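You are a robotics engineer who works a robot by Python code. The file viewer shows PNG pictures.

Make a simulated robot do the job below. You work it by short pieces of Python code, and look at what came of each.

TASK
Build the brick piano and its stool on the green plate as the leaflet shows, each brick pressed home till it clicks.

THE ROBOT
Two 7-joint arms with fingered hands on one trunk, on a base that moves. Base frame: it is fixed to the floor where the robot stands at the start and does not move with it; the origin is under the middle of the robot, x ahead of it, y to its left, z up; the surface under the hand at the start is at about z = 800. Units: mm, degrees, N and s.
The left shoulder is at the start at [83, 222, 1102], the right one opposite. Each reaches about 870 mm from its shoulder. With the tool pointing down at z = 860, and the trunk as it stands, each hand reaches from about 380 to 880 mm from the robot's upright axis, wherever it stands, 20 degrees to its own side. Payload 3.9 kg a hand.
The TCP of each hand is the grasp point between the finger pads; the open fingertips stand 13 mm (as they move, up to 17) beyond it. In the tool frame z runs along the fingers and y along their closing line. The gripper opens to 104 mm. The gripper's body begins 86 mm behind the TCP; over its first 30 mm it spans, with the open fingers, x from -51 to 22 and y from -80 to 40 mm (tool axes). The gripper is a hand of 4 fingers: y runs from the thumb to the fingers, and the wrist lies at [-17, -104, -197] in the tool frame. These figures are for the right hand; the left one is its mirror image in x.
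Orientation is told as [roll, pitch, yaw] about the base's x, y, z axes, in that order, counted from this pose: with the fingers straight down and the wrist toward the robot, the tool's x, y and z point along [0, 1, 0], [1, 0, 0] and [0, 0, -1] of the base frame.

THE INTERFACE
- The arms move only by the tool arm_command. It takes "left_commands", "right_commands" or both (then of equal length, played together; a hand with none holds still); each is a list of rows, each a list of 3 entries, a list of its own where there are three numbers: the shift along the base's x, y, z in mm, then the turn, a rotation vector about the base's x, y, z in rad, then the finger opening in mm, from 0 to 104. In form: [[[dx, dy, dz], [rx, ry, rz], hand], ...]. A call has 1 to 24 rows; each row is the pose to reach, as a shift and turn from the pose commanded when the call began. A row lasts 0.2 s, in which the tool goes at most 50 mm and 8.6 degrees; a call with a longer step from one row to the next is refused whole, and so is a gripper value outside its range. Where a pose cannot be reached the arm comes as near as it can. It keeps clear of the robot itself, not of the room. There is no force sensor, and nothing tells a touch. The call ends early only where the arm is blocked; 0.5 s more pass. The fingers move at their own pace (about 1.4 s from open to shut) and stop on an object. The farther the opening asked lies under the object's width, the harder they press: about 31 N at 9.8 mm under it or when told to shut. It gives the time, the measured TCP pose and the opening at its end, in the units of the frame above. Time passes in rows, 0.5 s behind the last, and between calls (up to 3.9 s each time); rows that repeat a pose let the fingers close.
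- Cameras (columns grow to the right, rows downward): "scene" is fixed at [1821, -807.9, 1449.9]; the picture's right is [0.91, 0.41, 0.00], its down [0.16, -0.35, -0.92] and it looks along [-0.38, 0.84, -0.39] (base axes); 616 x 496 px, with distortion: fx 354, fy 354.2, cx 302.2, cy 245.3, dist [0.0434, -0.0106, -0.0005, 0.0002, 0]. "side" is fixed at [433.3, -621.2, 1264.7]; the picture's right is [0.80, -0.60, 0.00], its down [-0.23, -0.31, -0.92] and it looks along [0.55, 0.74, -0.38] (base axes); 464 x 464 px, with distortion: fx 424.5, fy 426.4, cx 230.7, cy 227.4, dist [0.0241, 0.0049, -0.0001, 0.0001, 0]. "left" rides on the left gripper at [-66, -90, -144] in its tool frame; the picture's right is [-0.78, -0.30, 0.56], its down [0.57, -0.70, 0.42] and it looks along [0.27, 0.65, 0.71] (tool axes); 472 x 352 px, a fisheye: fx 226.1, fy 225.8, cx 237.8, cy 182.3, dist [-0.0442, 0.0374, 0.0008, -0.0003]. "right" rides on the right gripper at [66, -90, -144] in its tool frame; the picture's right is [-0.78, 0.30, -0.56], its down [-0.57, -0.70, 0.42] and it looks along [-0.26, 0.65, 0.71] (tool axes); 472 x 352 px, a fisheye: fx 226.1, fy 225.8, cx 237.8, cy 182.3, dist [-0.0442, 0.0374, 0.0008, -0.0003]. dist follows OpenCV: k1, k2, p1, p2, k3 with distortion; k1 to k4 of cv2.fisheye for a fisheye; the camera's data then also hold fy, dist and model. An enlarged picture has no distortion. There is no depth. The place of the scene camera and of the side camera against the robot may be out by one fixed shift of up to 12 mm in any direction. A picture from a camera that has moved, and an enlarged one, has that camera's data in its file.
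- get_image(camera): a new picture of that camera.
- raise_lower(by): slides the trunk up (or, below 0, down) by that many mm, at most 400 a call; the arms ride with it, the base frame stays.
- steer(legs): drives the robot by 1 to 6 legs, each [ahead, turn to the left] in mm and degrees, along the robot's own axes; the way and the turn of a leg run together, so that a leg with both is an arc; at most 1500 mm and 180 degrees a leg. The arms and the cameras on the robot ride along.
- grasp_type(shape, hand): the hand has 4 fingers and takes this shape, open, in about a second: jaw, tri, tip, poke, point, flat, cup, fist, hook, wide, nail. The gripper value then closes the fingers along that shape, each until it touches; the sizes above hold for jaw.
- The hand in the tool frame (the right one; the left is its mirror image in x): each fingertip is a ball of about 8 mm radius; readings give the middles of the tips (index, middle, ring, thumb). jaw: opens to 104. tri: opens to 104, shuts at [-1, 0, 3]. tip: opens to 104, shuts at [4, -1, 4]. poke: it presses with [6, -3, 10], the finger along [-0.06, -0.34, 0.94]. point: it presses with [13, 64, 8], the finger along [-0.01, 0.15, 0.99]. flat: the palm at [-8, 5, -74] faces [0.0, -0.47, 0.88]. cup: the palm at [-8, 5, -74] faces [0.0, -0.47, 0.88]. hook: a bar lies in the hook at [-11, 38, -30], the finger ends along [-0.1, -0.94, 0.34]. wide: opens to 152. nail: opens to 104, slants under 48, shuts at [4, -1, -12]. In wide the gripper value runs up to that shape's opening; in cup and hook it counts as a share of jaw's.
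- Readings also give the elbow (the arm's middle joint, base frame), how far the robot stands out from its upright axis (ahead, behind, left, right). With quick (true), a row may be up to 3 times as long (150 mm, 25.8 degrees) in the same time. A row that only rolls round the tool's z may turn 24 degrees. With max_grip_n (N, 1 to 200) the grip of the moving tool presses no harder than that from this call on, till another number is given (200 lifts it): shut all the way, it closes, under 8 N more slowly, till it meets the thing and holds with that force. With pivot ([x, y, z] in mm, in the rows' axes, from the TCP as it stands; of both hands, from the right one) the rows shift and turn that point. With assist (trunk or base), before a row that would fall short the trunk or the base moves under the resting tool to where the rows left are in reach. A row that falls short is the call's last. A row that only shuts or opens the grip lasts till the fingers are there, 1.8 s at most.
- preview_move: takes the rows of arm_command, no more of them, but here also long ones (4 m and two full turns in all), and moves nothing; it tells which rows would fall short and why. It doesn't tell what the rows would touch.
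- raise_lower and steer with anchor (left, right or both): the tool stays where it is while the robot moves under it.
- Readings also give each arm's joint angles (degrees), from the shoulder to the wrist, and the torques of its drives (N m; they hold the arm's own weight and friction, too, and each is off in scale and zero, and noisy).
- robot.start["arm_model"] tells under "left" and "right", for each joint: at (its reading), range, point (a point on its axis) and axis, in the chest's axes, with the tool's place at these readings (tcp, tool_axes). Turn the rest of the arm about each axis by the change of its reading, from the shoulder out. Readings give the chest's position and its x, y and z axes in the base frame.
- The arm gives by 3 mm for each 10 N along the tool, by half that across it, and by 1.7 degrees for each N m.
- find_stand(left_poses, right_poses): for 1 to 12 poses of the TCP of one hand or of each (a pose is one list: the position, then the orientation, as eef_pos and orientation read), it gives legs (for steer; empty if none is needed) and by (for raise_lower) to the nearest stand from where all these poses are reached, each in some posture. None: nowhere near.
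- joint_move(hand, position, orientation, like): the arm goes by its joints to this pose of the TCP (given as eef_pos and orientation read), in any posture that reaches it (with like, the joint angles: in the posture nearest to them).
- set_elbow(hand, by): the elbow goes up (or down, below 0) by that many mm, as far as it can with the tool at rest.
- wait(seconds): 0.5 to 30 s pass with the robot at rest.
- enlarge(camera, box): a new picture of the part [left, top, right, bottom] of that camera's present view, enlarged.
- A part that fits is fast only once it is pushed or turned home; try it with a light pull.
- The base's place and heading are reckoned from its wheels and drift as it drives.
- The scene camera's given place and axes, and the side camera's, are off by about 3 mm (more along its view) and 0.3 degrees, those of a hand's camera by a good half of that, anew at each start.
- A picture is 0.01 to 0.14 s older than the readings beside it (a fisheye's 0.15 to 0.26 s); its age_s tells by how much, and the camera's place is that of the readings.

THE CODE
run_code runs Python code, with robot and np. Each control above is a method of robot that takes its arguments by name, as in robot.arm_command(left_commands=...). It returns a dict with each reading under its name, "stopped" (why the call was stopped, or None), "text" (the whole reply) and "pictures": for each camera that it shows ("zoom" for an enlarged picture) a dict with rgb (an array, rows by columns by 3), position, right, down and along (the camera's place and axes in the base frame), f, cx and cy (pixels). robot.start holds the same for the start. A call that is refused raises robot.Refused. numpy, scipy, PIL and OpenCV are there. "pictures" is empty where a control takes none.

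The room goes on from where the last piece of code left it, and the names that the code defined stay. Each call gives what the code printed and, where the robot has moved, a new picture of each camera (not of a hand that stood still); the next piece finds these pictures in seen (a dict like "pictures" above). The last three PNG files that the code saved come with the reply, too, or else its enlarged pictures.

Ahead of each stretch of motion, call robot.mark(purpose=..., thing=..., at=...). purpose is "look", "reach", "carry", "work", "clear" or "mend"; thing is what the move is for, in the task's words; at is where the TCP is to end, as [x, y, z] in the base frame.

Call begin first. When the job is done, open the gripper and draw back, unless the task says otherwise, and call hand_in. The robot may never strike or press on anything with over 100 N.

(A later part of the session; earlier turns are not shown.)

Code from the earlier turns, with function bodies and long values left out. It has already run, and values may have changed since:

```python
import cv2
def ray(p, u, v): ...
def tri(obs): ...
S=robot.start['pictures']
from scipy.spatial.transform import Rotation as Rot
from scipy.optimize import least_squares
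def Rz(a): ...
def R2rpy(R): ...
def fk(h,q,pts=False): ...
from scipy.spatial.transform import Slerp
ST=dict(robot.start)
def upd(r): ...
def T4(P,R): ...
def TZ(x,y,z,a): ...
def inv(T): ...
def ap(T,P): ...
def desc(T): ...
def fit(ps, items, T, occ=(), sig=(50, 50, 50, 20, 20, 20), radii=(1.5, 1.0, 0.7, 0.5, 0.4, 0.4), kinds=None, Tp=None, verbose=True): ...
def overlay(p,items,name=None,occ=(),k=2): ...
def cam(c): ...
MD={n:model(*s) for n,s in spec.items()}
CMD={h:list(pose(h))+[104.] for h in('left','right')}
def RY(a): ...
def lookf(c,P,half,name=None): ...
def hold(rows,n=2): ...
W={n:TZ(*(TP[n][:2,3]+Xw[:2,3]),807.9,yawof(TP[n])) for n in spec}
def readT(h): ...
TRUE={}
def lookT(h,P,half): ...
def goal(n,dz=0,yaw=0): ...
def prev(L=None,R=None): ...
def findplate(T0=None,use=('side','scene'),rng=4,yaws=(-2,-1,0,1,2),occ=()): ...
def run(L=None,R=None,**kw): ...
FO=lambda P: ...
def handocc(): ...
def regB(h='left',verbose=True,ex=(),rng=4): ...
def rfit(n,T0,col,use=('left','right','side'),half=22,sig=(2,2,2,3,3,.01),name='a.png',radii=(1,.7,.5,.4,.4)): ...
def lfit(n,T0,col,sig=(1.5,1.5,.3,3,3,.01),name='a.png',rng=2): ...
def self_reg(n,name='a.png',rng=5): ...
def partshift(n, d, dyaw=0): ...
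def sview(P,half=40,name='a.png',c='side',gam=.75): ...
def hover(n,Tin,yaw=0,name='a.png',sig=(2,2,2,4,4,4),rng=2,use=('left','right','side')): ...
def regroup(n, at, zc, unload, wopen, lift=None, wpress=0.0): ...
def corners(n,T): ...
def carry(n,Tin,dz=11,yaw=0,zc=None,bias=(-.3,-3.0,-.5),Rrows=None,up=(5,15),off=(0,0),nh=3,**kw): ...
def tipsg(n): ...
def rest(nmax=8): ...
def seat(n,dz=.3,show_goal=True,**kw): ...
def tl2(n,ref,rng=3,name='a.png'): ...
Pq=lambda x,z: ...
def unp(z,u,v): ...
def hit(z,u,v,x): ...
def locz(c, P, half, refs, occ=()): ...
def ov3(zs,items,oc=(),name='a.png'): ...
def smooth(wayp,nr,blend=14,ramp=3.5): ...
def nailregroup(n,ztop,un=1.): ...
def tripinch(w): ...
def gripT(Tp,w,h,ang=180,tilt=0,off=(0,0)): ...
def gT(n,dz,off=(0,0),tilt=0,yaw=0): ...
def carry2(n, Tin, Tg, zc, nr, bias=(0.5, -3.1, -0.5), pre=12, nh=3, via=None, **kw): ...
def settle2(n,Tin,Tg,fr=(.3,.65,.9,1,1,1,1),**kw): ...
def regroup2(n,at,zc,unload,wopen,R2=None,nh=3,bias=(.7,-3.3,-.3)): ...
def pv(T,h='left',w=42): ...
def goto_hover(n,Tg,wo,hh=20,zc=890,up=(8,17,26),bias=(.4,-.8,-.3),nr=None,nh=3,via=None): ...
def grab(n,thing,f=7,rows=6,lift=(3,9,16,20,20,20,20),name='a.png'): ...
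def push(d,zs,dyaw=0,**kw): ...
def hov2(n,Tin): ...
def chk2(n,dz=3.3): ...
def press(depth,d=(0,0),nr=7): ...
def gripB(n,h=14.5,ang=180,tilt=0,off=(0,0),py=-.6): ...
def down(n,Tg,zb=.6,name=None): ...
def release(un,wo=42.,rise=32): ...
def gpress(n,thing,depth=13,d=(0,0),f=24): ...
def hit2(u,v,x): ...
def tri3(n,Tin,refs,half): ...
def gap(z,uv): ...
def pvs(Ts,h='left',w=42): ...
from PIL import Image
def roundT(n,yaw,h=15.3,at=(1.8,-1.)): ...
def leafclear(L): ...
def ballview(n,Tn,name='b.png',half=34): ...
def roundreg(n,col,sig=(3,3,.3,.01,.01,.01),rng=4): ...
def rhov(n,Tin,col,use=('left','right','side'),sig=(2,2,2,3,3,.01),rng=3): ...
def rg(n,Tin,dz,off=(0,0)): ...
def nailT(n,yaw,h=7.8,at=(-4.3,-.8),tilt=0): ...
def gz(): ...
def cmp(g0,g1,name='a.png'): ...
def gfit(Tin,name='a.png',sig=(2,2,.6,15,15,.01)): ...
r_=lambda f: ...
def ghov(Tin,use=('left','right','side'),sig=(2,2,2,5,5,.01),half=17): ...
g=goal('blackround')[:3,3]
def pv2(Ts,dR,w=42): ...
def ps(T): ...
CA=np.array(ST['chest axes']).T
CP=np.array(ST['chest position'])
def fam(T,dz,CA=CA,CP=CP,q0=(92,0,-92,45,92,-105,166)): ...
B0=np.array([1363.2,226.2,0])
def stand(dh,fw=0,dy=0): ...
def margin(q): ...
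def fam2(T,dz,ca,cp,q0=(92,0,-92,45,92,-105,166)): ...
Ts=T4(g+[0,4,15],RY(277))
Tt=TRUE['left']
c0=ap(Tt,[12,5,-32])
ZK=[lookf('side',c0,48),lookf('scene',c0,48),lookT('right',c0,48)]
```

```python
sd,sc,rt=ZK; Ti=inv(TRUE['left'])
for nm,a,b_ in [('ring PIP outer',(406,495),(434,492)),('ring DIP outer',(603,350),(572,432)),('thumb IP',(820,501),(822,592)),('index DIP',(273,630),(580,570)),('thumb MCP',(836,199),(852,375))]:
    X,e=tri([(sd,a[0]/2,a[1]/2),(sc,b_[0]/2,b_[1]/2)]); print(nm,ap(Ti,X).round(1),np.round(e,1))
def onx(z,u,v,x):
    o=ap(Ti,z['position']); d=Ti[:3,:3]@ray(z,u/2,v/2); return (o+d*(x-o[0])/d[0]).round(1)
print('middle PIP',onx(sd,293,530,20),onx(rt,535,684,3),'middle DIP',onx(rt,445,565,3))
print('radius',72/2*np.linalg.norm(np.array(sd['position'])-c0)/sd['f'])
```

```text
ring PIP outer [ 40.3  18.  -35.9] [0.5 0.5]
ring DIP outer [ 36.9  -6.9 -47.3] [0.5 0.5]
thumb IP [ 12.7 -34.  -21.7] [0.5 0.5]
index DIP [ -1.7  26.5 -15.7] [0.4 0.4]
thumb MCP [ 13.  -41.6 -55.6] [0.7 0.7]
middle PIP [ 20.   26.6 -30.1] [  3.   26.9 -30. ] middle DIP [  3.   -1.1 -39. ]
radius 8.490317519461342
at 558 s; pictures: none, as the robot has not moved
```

```python
for y in (60,70,78,88):
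    print(y,pvs([T4(g+[0,-100,120],RY(130)),T4(g+[0,0,60],RY(y)),T4(g+[0,0,5],RY(y))])[:300].replace('\n',' | '))
    F=fam2(T4(g+[0,0,18],RY(y)),0,CA,CP,q0=(70,10,-90,70,0,-50,0)); print('   ',[q.round(0).astype(int).tolist() for q in F[::3]])
Rl=RY(97)@Rot.from_euler('y',6,degrees=True).as_matrix(); print(Rl@np.array([1,0,0]))
print(pvs([T4(g+[0,-100,120],RY(130)),T4(g+[0,0,60],Rl),T4(g+[0,0,0],Rl)])[:300])
print(pvs([T4(W['blackround'][:3,3]+[0,0,60],RY(130)),T4(W['blackround'][:3,3]+[0,0,15],RY(130))])[:300])
print(pvs([T4(W['red22'][:3,3]+[0,0,60],RY(120.4)),T4(W['red22'][:3,3]+[0,0,-6],RY(120.4))])[:300])
```

```text
60 every row is in reach | 
    [[107, 14, -145, 80, 44, 32, 53], [99, 21, -115, 76, 159, -30, -72], [73, 29, -85, 84, 106, -43, -44], [49, 20, -55, 84, 76, -67, -44], [33, -6, -25, 79, 43, -90, -58]]
70 every row is in reach | 
    [[111, 13, -145, 88, 62, 24, 45], [89, 29, -105, 89, 118, -24, -35], [62, 30, -75, 90, 84, -47, -27], [39, 14, -45, 87, 59, -72, -36]]
78 every row is in reach | 
    [[114, 11, -145, 93, 84, 20, 34], [87, 32, -105, 94, 95, -21, -9], [60, 31, -75, 94, 74, -45, -13], [36, 13, -45, 91, 52, -70, -27]]
88 every row is in reach | 
    [[119, 6, -145, 96, 112, 19, 21], [91, 32, -115, 97, 66, -13, 32], [66, 34, -85, 97, 64, -37, 9], [40, 21, -55, 95, 50, -61, -9], [20, -12, -25, 89, 22, -82, -37]]
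[-0.98710888 -0.12120173  0.10452846]
every row is in reach

every row is in reach

left hand would fall short: row 2, 3 (row 2: the arm is stretched; short by 29.0 mm and 3.0 degrees; no clear posture reaches the last pose from here; it does with the base 100.0 mm ahead and 0.0 to the left and the trunk moved by -150.0; with assist the robot looks for a place from which the rows a
at 558 s; pictures: scene, side
```

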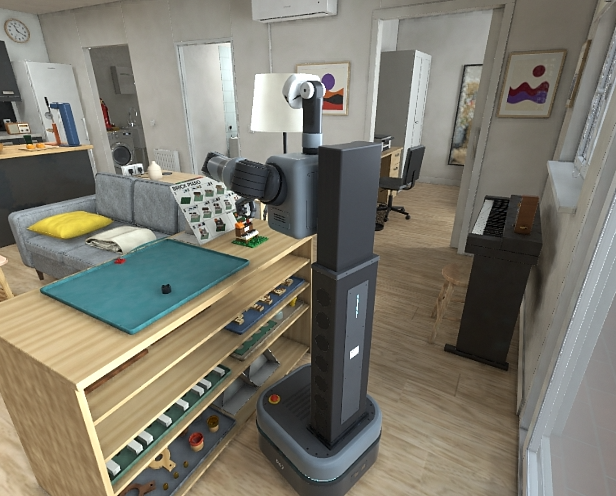

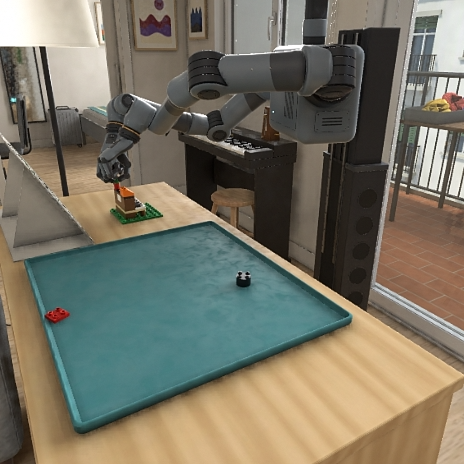

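```python
P,R_,w=CMD['left']
robot.mark(purpose='clear',thing='green round plate',at=[float(x) for x in P+[0,0,45]])
run([(P+[0,0,1.8],R_,0.),(P+[0,0,3],R_,22.),(P+[0,0,3],R_,22.),(P+[0,0,5],R_,24.),(P+[0,0,14],R_,24.),(P+[0,0,30],R_,24.),(P+[0,0,44],R_,24.)],max_grip_n=5)
upd(robot.grasp_type(shape='tri',hand='left')); CMD['left'][2]=104.; print(ST['left_fingertips'])
for c in('side','scene'): S[c]=cam(c)
findplate(rng=2,yaws=(-1,0,1),occ=[(handocc(),readT('left'))])
regB('left'); cam('right'); regB('right',False)
T=rfit('green',goal('green'),'green',use=('left','right','side'),half=18)
n='blackround'
zs=[lookf(c,W[n][:3,3]+[0,0,10]+FO(W[n][:3,3]),30) for c in('side','scene')]
T=fit(zs,MD[n],TZ(*FO(W[n][:3,3]),0)@W[n],sig=(5,5,3,.01,.01,5),radii=(3,2,1.5,1,.7,.5)); print(desc(T), FO(W[n][:3,3]),desc(W[n]))
Image.fromarray(np.hstack([cv2.resize(overlay(z,[(MD[n],T)]),(800,800)) for z in zs])).save('b.png')
```

```text
left meas [818.4 530.5 934.2] -cmd [ 2.3  2.8 -1.6] [ 0.  -0.   0.1] w 24.0 24.2 tips [-9.6, 18.3, -12.4] [-0.1, -20.6, -13.3] t 559.9
[[-12.2, 57.2, 3.3], [10.6, 55.2, 4.2], [29.7, -7.2, -53.3], [0.3, -57.7, 2.6]]
  fit n 8394/8774 med|r| 0.54 px sd [0.02 0.04 0.01 0.01 0.01 0.03]
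plate [860.4  489.47 800.79   0.04  -0.03  -1.58] moved [ 0.13 -0.08  0.    0.    0.   -0.03]
  fit n 13351/16154 med|r| 0.33 px sd [0.01 0.02 0.06 0.02 0.02 0.01]
  true-camimplied [-0.27 -4.38  0.26  0.1   0.14  0.03] true-cmd [ 3.65 -2.22 -1.57  0.06  0.1   0.19] true-read [ 1.22 -5.26  0.07  0.03  0.14  0.06]
  fit n 302/313 med|r| 0.95 px sd [0.08 0.08 0.05 0.46 0.45 0.01]
[105, 97, 100]
green in goal frame [-0.01 -0.21  0.01] axis tilt x,y [0.  0.4] change [-0.01 -0.21  0.01 -0.42  0.04  0.  ]
  fit n 474/619 med|r| 1.00 px sd [0.05 0.06 0.05 0.01 0.01 0.26]
[892.01 -59.   809.73  -0.    -0.   -38.3 ] [ 1.91321641 -5.19295332  0.        ] [891.29 -53.3  807.9    0.     0.   -38.34]
at 561 s; pictures: scene, left, side, a.png, b.png
```

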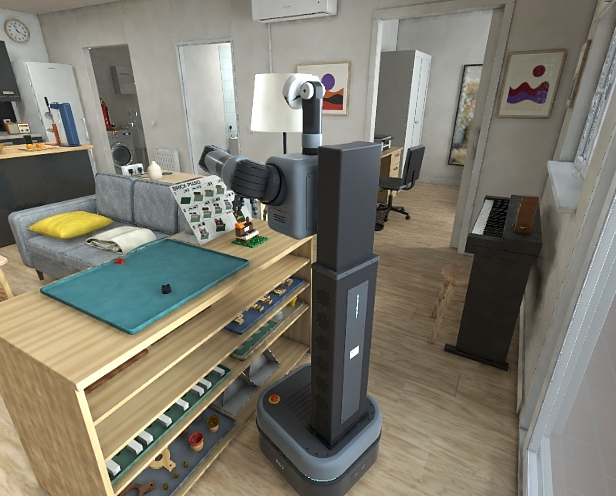

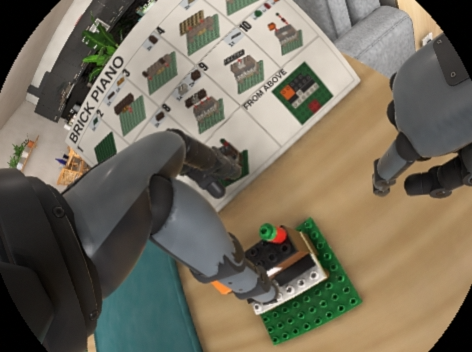

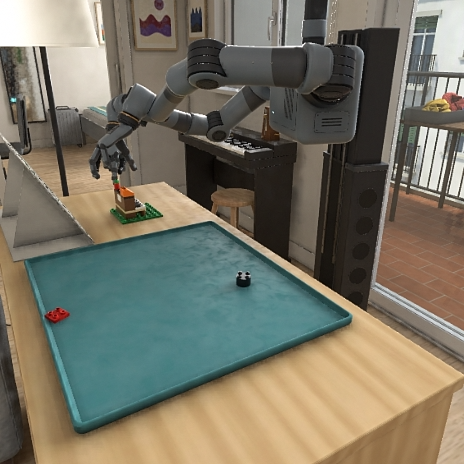

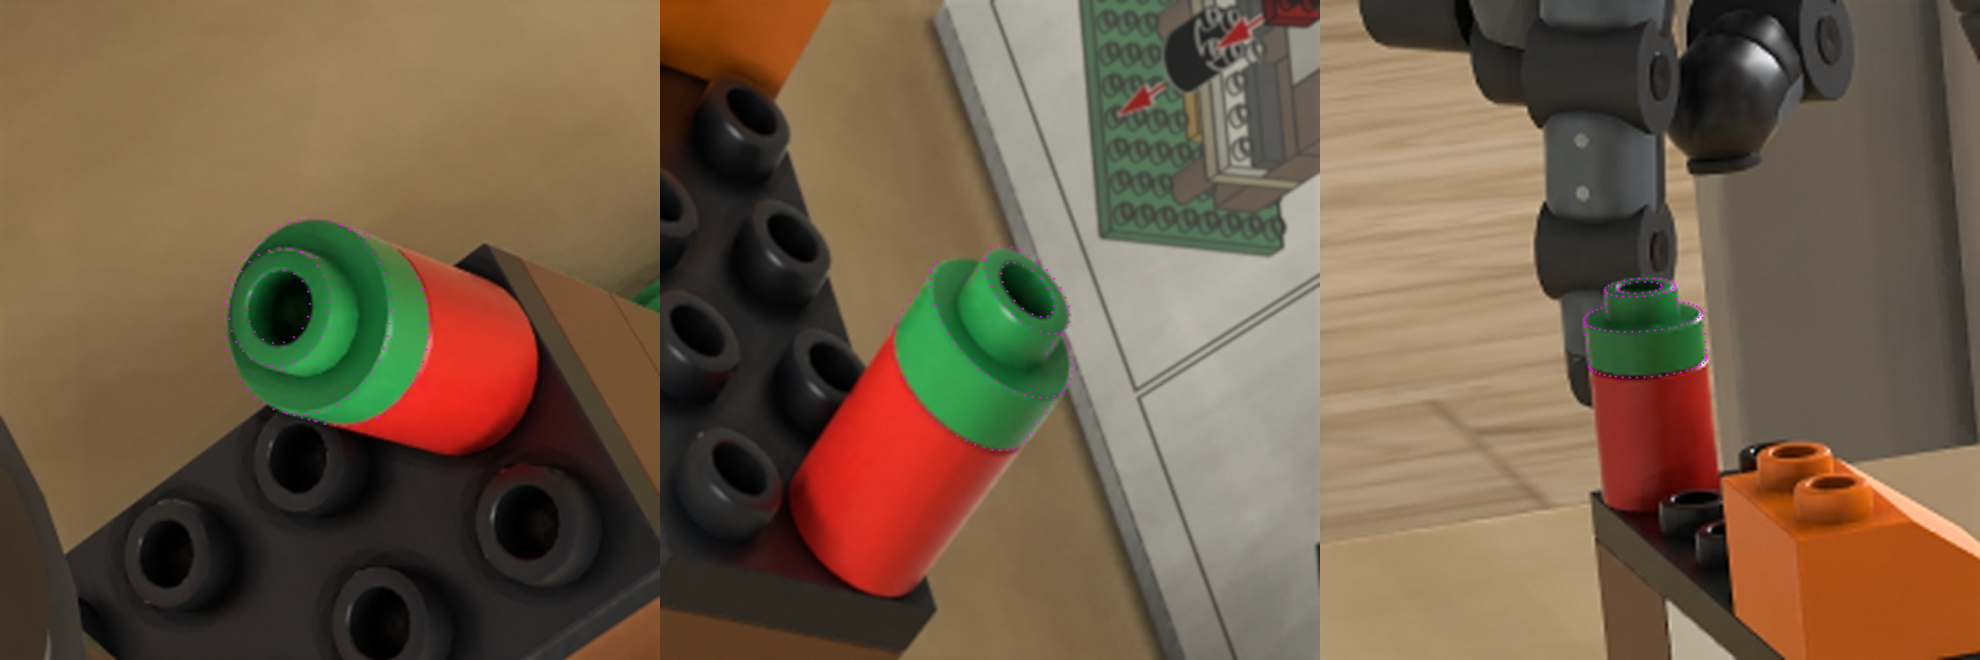

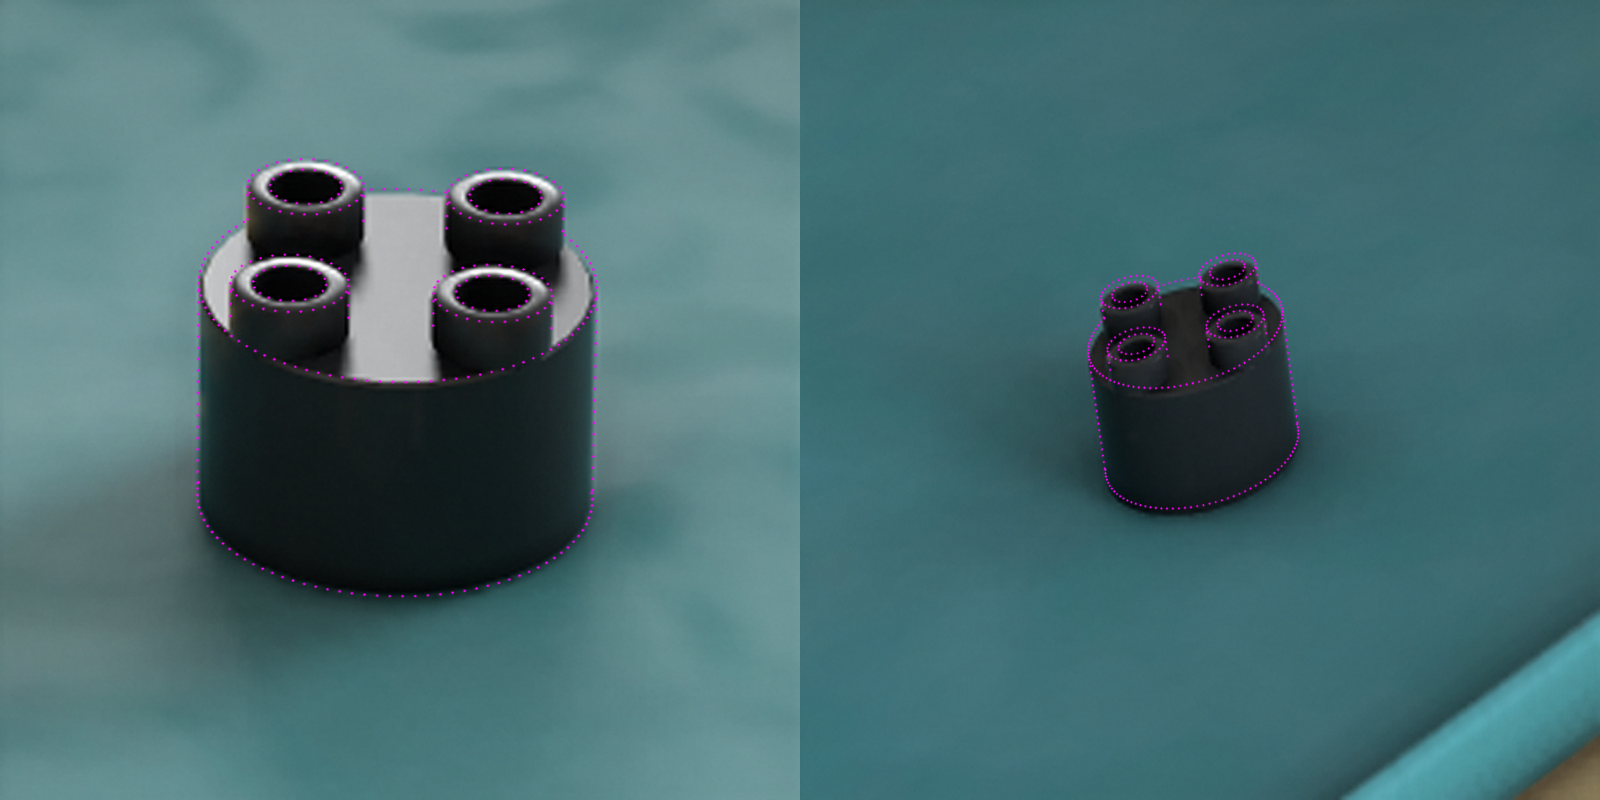

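```python
W[n]=TZ(891.3,-53.3,807.9,51.7)
Tg=gripB(n,h=15,ang=76.6,py=-.5); Tg=T4(Tg[:3,3]-Tg[:3,0]*.4,Tg[:3,:3])
P,R_,w=CMD['left']; P2=Tg[:3,3]+[0,0,23]-np.array([1.2,0,-1]); sl=Slerp([0,1],Rot.from_matrix([R_,Tg[:3,:3]])); r_=lambda f:sl(f).as_matrix()
L=smooth([(P,R_,w),(P+[12,-120,2],r_(.15),80.),(P2+[-6,55,24],r_(.96),42.),(P2,Tg[:3,:3],42.)],17,blend=20,ramp=2.3)
L=hold(L,3); print([np.round(l[0]).tolist() for l in L],leafclear(L))
assert prev(L)
robot.mark(purpose='reach',thing='black round brick',at=[float(x) for x in Tg[:3,3]])
run(L); print(ST['left_joint angles'],ST['left_elbow'])
for c in('side','scene'): S[c]=cam(c)
self_reg(n)
```

```text
[[817.0, 516.0, 936.0], [820.0, 486.0, 937.0], [824.0, 447.0, 937.0], [828.0, 407.0, 937.0], [834.0, 368.0, 932.0], [839.0, 329.0, 925.0], [844.0, 290.0, 919.0], [850.0, 251.0, 913.0], [855.0, 212.0, 907.0], [861.0, 173.0, 901.0], [866.0, 134.0, 895.0], [872.0, 95.0, 889.0], [877.0, 56.0, 883.0], [882.0, 17.0, 876.0], [887.0, -21.0, 864.0], [890.0, -45.0, 854.0], [890.0, -52.0, 850.0], [890.0, -52.0, 850.0], [890.0, -52.0, 850.0], [890.0, -52.0, 850.0]] [112, 115, 120, 125, 130, 134, 139, 146, 161, 183, 208, 237, 268, 302, 333, 353, 360, 360, 360, 360]
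every row is in reach
left meas [892.  -50.3 848.6] -cmd [ 1.6  2.1 -1.8] [ 0.1 -0.  -0. ] w 42.0 41.8 tips [-8.7, 29.1, 4.3] [0.1, -29.5, 3.2] t 565.5
[42.0, 120.4, -101.9, 126.4, 23.6, 11.1, 44.8] [1148.8, -220.2, 1317.7]
  fit n 164/171 med|r| 0.63 px sd [0.27 0.13 0.48 0.19 0.19 0.32]
  true-camimplied [-0.13 -1.1  -1.17 -0.02 -0.08 -0.17] true-cmd [ 0.83  0.84 -2.59  0.22  0.06 -0.34] true-read [-0.75 -1.27 -0.79  0.08  0.07 -0.34]
tips in part frame [[16.7, 27.3, 35.7], [-2.9, 31.3, 36.2], [-5.8, -27.5, 36.6]]
at 566 s; pictures: scene, left, side, a.png
```

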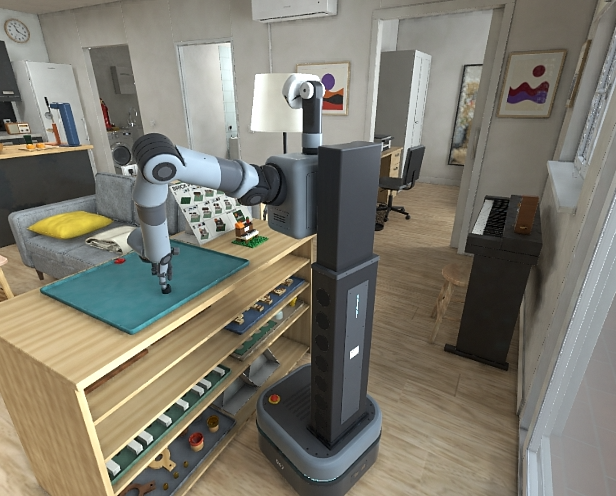

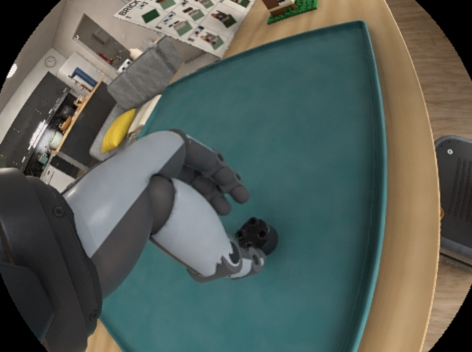

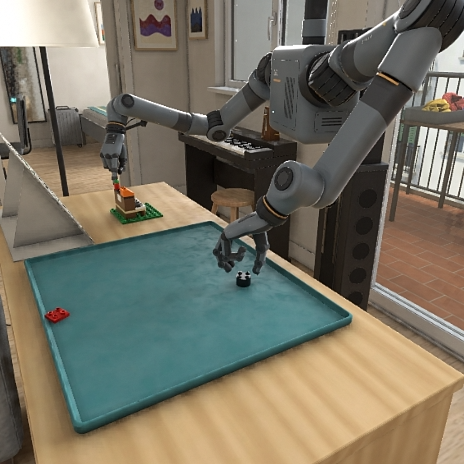

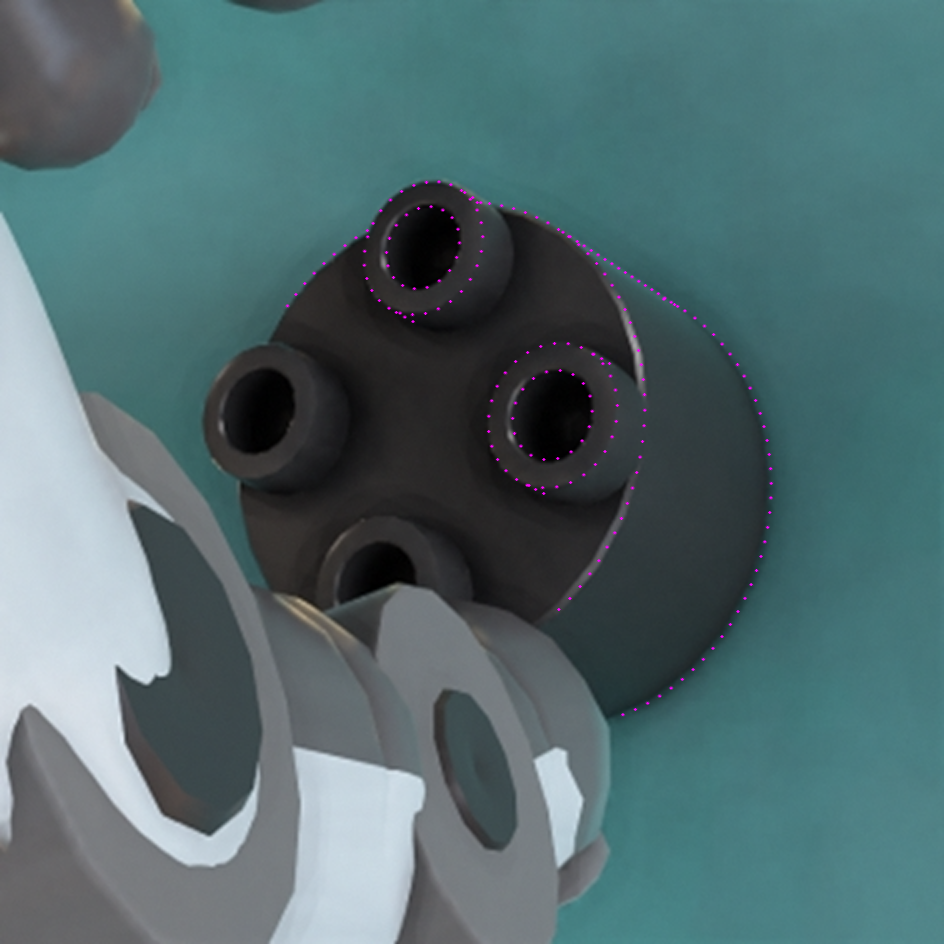

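```python
down(n,Tg,0); print(ST['left_joint angles'],(inv(TRUE['left'])@W[n])[:3,3].round(1))
```

```text
step [  0.4  -0.8 -21.4]
every row is in reach
left meas [891.2 -51.2 828.6] -cmd [ 0.4  2.1 -0.4] [0.6 0.1 0.2] w 42.0 41.8 tips [-8.7, 29.1, 4.3] [0.1, -29.5, 3.2] t 567.0
  fit n 148/158 med|r| 0.55 px sd [0.33 0.16 0.5  0.2  0.19 0.36]
  true-camimplied [-0.47 -0.24 -0.53 -0.01 -0.08 -0.3 ] true-cmd [ 1.64  0.56 -1.31  0.35  0.05 -0.2 ] true-read [ 1.23 -1.49 -0.92 -0.22 -0.04 -0.36]
tips in part frame [[16.3, 25.8, 15.6], [-3.3, 29.6, 16.0], [-5.7, -29.2, 16.5]]
[49.4, 117.5, -110.2, 126.1, 34.4, 8.6, 33.1] [ 1.3  0.2 19.8]
at 567 s; pictures: scene, left, side, a.png
```

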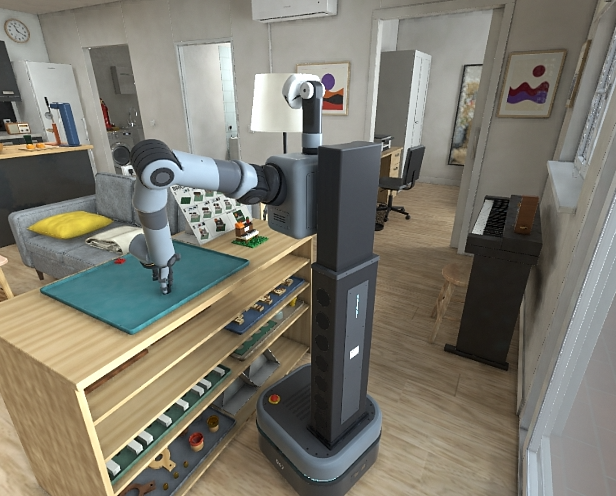

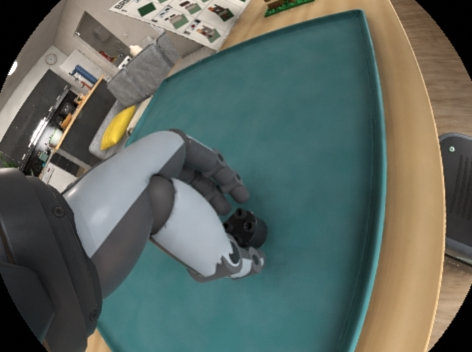

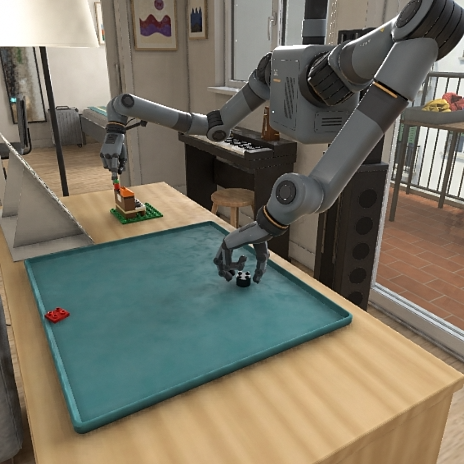

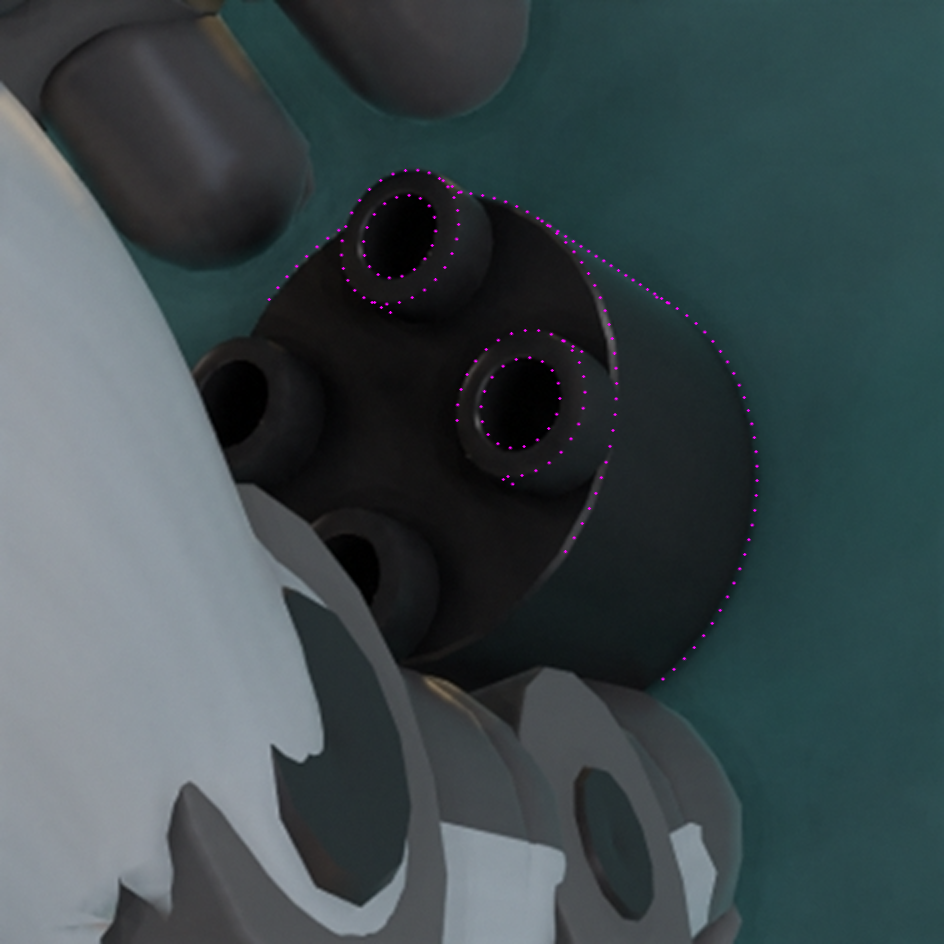

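```python
Tin=grab(n,'black round brick',f=8,rows=4)
Tg=gT(n,8); Tw=Tg@inv(Tin); P,R_,w=CMD['left']; Rc=Tw[:3,:3]@TRUE['left'][:3,:3].T@R_; Pc=Tw[:3,3]-np.array([2,-2.3,-1.3]); print(Pc,R2rpy(Rc))
sl=Slerp([0,1],Rot.from_matrix([R_,Rc])); r_=lambda f:sl(f).as_matrix()
L=smooth([(P,R_,w),(P+[2,40,12],r_(.05),w),(np.r_[Pc[:2]+[22,-150],866],r_(.97),w),(np.r_[Pc[:2]+[12,-25],860],Rc,w),(Pc+[0,0,11],Rc,w),(Pc,Rc,w)],20,blend=14,ramp=2.8)
L=hold(L,3); print([np.round(l[0]).tolist() for l in L]); prev(L)
```

```text
left meas [891.1 -51.4 828.7] -cmd [ 0.3  1.9 -0.3] [0.5 0.2 0.2] w 0.0 23.4 tips [-9.0, 19.4, 4.2] [-0.5, -22.1, 3.4] t 568.8
left meas [892.5 -51.5 847.1] -cmd [ 1.7  1.8 -1.9] [0.5 0.2 0.2] w 0.0 23.4 tips [-9.0, 19.4, 4.2] [-0.5, -22.1, 3.4] t 570.3
[[-9.0, 19.4, 4.2], [10.5, 20.4, 3.1], [29.7, -5.1, -62.9], [-0.5, -22.1, 3.4]]
  fit n 111/118 med|r| 0.54 px sd [0.45 0.26 0.72 0.4  0.33 0.48]
blackround [891.21 -52.84 826.16   0.15   1.28  50.94] slip in tool axes [0.61 1.4  0.25 0.14 1.18 0.77] tips [[14.1, 15.0, 16.1], [-3.1, -23.6, 16.6]]
[907.37270493 488.44447921 836.57418136] [-1.21211177  0.03608439 76.12410857]
[[891.0, -46.0, 851.0], [892.0, -27.0, 857.0], [895.0, 4.0, 861.0], [898.0, 36.0, 862.0], [901.0, 68.0, 862.0], [905.0, 100.0, 863.0], [908.0, 132.0, 863.0], [911.0, 164.0, 864.0], [915.0, 196.0, 864.0], [918.0, 228.0, 864.0], [921.0, 260.0, 865.0], [925.0, 292.0, 865.0], [928.0, 325.0, 866.0], [928.0, 357.0, 865.0], [925.0, 389.0, 864.0], [923.0, 421.0, 862.0], [920.0, 453.0, 860.0], [912.0, 478.0, 852.0], [908.0, 488.0, 842.0], [907.0, 488.0, 837.0], [907.0, 488.0, 837.0], [907.0, 488.0, 837.0], [907.0, 488.0, 837.0]]
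every row is in reach
at 570 s; pictures: scene, left, side, a.png
```

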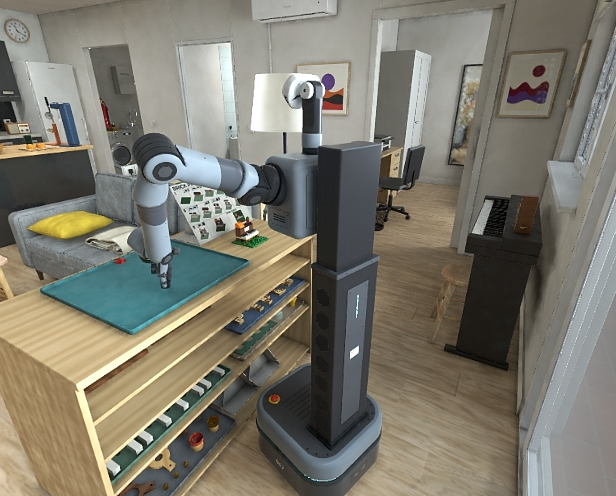

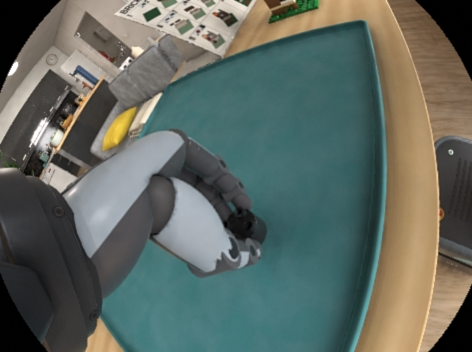

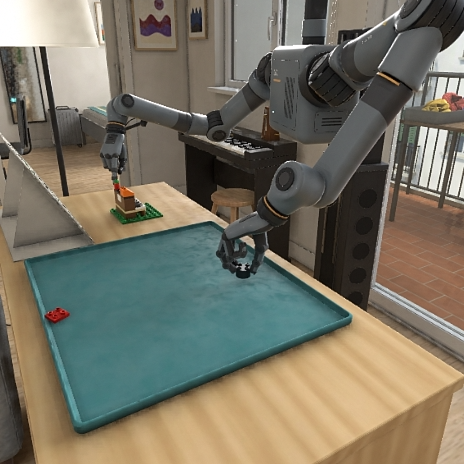

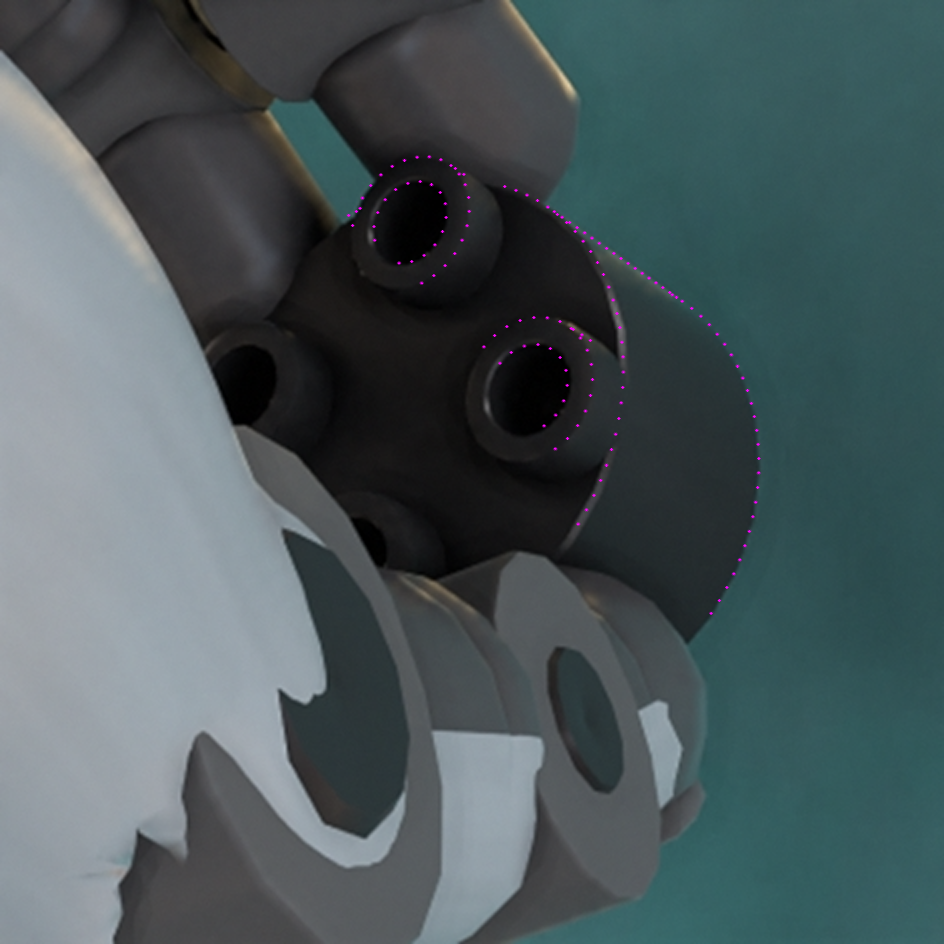

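```python
run(L); print(ST['left_joint angles']); Tin=hov2(n,Tin)
```

```text
left meas [909.2 492.  835.5] -cmd [ 1.8  3.6 -1.1] [ 0.2 -0.2 -0.2] w 0.0 23.4 tips [-8.4, 18.9, 3.4] [-0.5, -22.1, 3.4] t 575.0
[58.2, 27.6, -67.7, 69.5, -86.6, 50.0, 134.6]
  fit n 6758/7150 med|r| 0.52 px sd [0.03 0.04 0.01 0.01 0.01 0.03]
plate [860.39 489.38 800.79   0.03  -0.03  -1.6 ] moved [-0.   -0.1   0.   -0.    0.   -0.02]
  fit n 6615/7594 med|r| 0.37 px sd [0.04 0.02 0.06 0.03 0.03 0.02]
  true-camimplied [-0.69 -3.53 -0.84  0.27  0.1  -0.05] true-cmd [ 1.22 -1.47 -2.21  0.54 -0.14 -0.13] true-read [-0.61 -5.02 -1.14  0.36  0.1   0.1 ]
  fit n 110/118 med|r| 0.37 px sd [0.11 0.45 0.66 0.37 0.29 0.47]
blackround [907.55 489.07 814.73   0.69   0.4   -1.5 ] slip in tool axes [ 0.02  0.01 -0.42 -0.3   0.48 -0.  ] tips [[13.3, 14.8, 16.5], [-3.2, -23.5, 16.3]]
left only [-0.84  1.02  7.52  0.65  0.43  0.1 ]
  fit n 240/345 med|r| 0.52 px sd [0.07 0.11 0.07 0.34 0.21 0.34]
blackround in goal frame [-0.6   0.1   8.73  0.27  0.29 -1.02]
{'front-right': 8.72, 'front-left': 8.57, 'back-right': 8.88, 'back-left': 8.73}
at 575 s; pictures: scene, left, side, a.png
```

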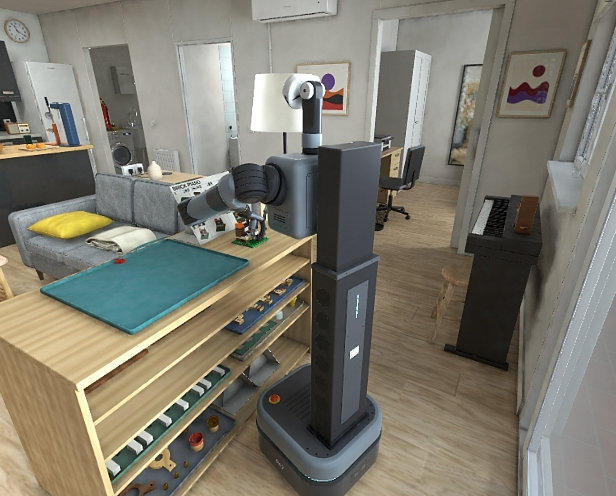

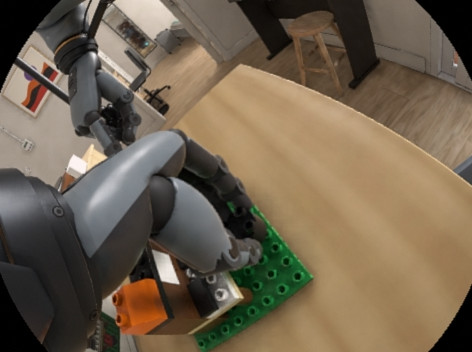

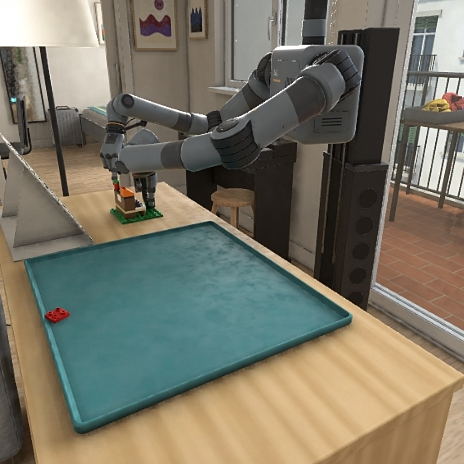

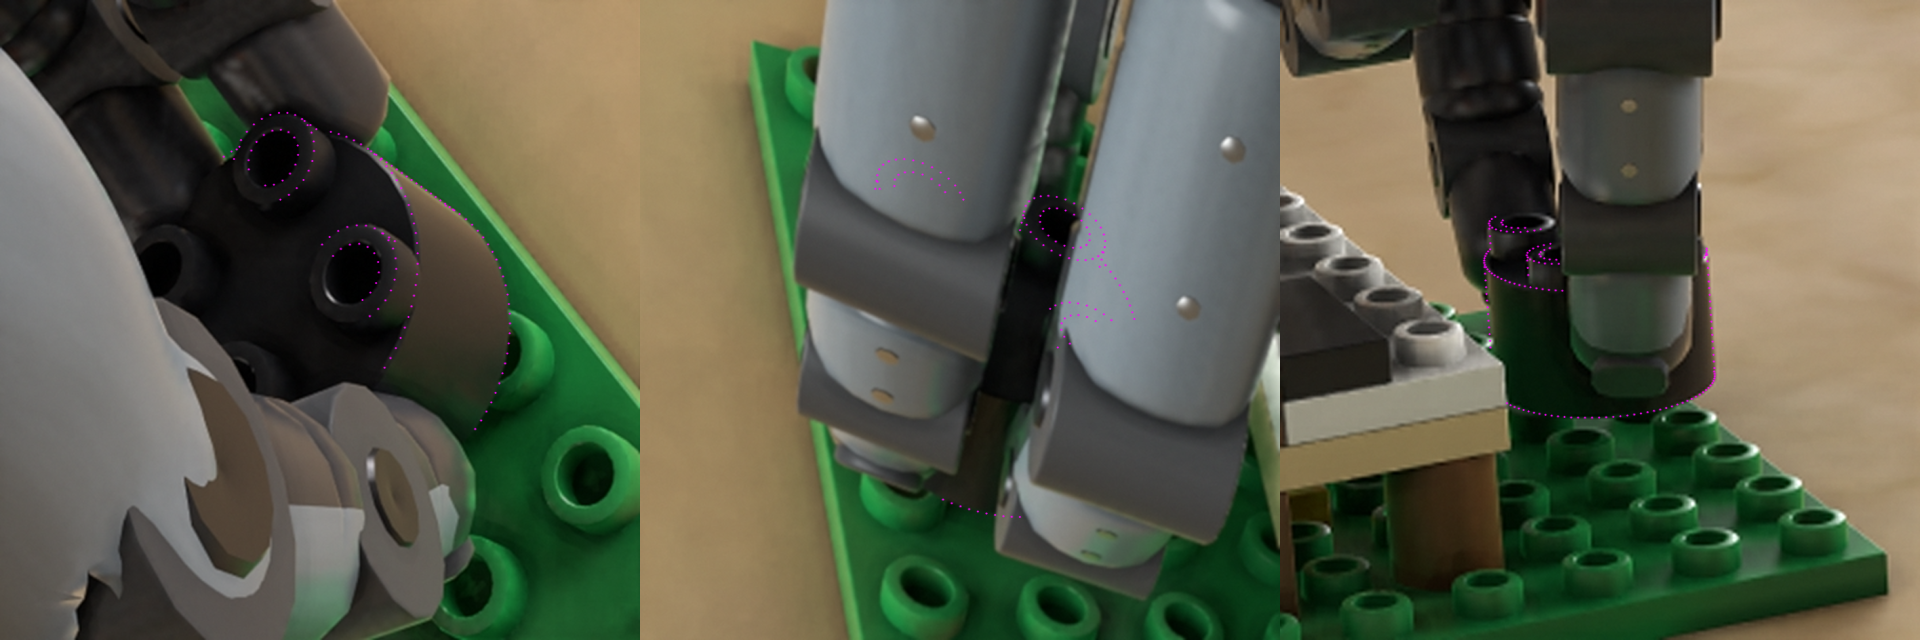

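```python
def hov3(n,Tin,use=('left','side','scene')):
    for c in('side','scene'): S[c]=cam(c)
    findplate(rng=2,yaws=(-1,0,1),occ=[(MD[n],readT('left')@Tin),(handocc(),readT('left'))])
    Tin=hover(n,Tin,use=use); print(corners(n,TRUE['left']@Tin)); return Tin
Tin=hov3(n,Tin)
```

```text
fit n 6766/7177 med|r| 0.52 px sd [0.03 0.04 0.01 0.01 0.01 0.03]
plate [860.39 489.37 800.79   0.03  -0.03  -1.6 ] moved [ 0.   -0.01  0.   -0.    0.    0.  ]
  fit n 6629/7594 med|r| 0.37 px sd [0.04 0.02 0.06 0.03 0.03 0.02]
  true-camimplied [-0.69 -3.53 -0.84  0.26  0.1  -0.05] true-cmd [ 1.22 -1.47 -2.22  0.53 -0.13 -0.12] true-read [-0.61 -5.02 -1.14  0.35  0.1   0.1 ]
  fit n 109/119 med|r| 0.34 px sd [0.1  0.45 0.65 0.38 0.28 0.47]
blackround [907.59 488.86 815.01   0.72   0.43  -1.53] slip in tool axes [ 0.37  0.64  0.93 -0.4   0.26 -1.07] tips [[13.3, 15.0, 16.2], [-3.3, -23.3, 16.0]]
left only [-0.8   0.81  7.79  0.69  0.45  0.06]
  fit n 392/474 med|r| 0.68 px sd [0.06 0.12 0.07 0.3  0.19 0.37]
blackround in goal frame [-0.57  0.07  8.74  0.18  0.13 -1.24]
{'front-right': 8.76, 'front-left': 8.65, 'back-right': 8.83, 'back-left': 8.73}
at 575 s; pictures: a.png
```

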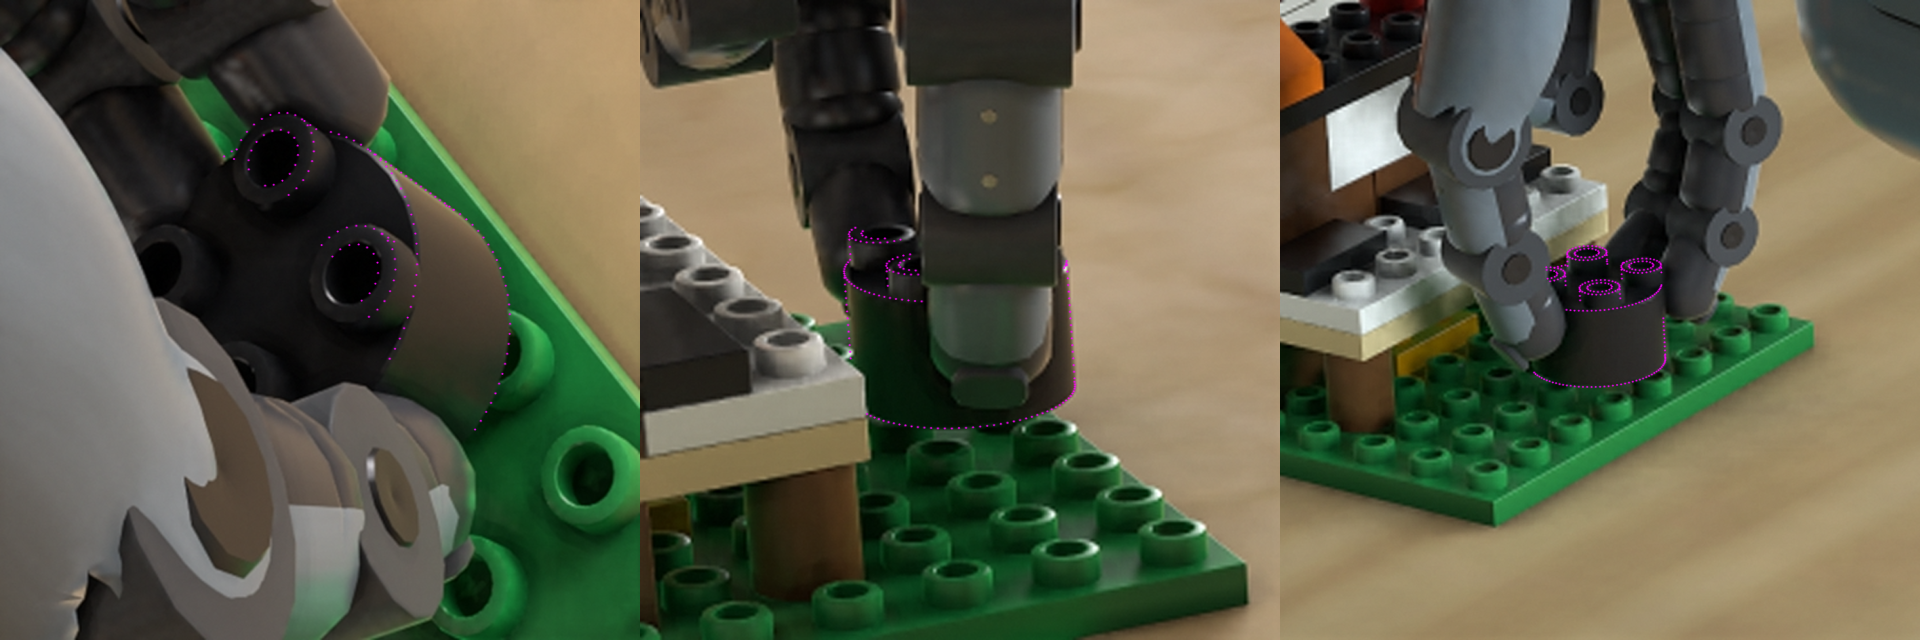

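```python
settle2(n,Tin,gT(n,5.2,yaw=-.3)); Tin=hov3(n,Tin)
```

```text
step [ 0.55 -0.01 -3.54]
left meas [909.7 490.2 830.1] -cmd [ 1.8  1.8 -2.9] [ 0.3  0.2 -0.3] w 0.0 25.0 tips [-8.4, 18.9, 3.4] [1.3, -22.1, 2.7] t 576.5
  fit n 6478/6843 med|r| 0.51 px sd [0.03 0.04 0.01 0.01 0.01 0.03]
plate [860.39 489.36 800.79   0.03  -0.03  -1.59] moved [-0.   -0.01  0.   -0.    0.    0.01]
  fit n 6019/6883 med|r| 0.42 px sd [0.05 0.03 0.07 0.03 0.04 0.03]
  true-camimplied [-0.72 -3.56 -1.42  0.11  0.04  0.08] true-cmd [ 1.03 -2.42 -2.14  0.37  0.17 -0.14] true-read [-0.74 -4.19  0.8   0.03 -0.03  0.12]
  fit n 130/138 med|r| 0.32 px sd [0.1  0.4  0.58 0.33 0.27 0.41]
blackround [907.79 487.51 811.96  -0.83  -1.17  -2.36] slip in tool axes [ 0.41  0.4   0.53  0.42 -1.53  0.44] tips [[13.4, 15.3, 15.7], [-3.8, -23.2, 15.9]]
left only [-0.57 -0.53  4.75 -0.86 -1.14 -0.77]
  fit n 400/499 med|r| 0.62 px sd [0.06 0.11 0.07 0.27 0.19 0.35]
blackround in goal frame [-0.34 -1.34  5.77 -1.48 -1.43 -1.85]
{'front-right': 5.76, 'front-left': 6.58, 'back-right': 4.96, 'back-left': 5.79}
at 577 s; pictures: scene, left, side, a.png
```

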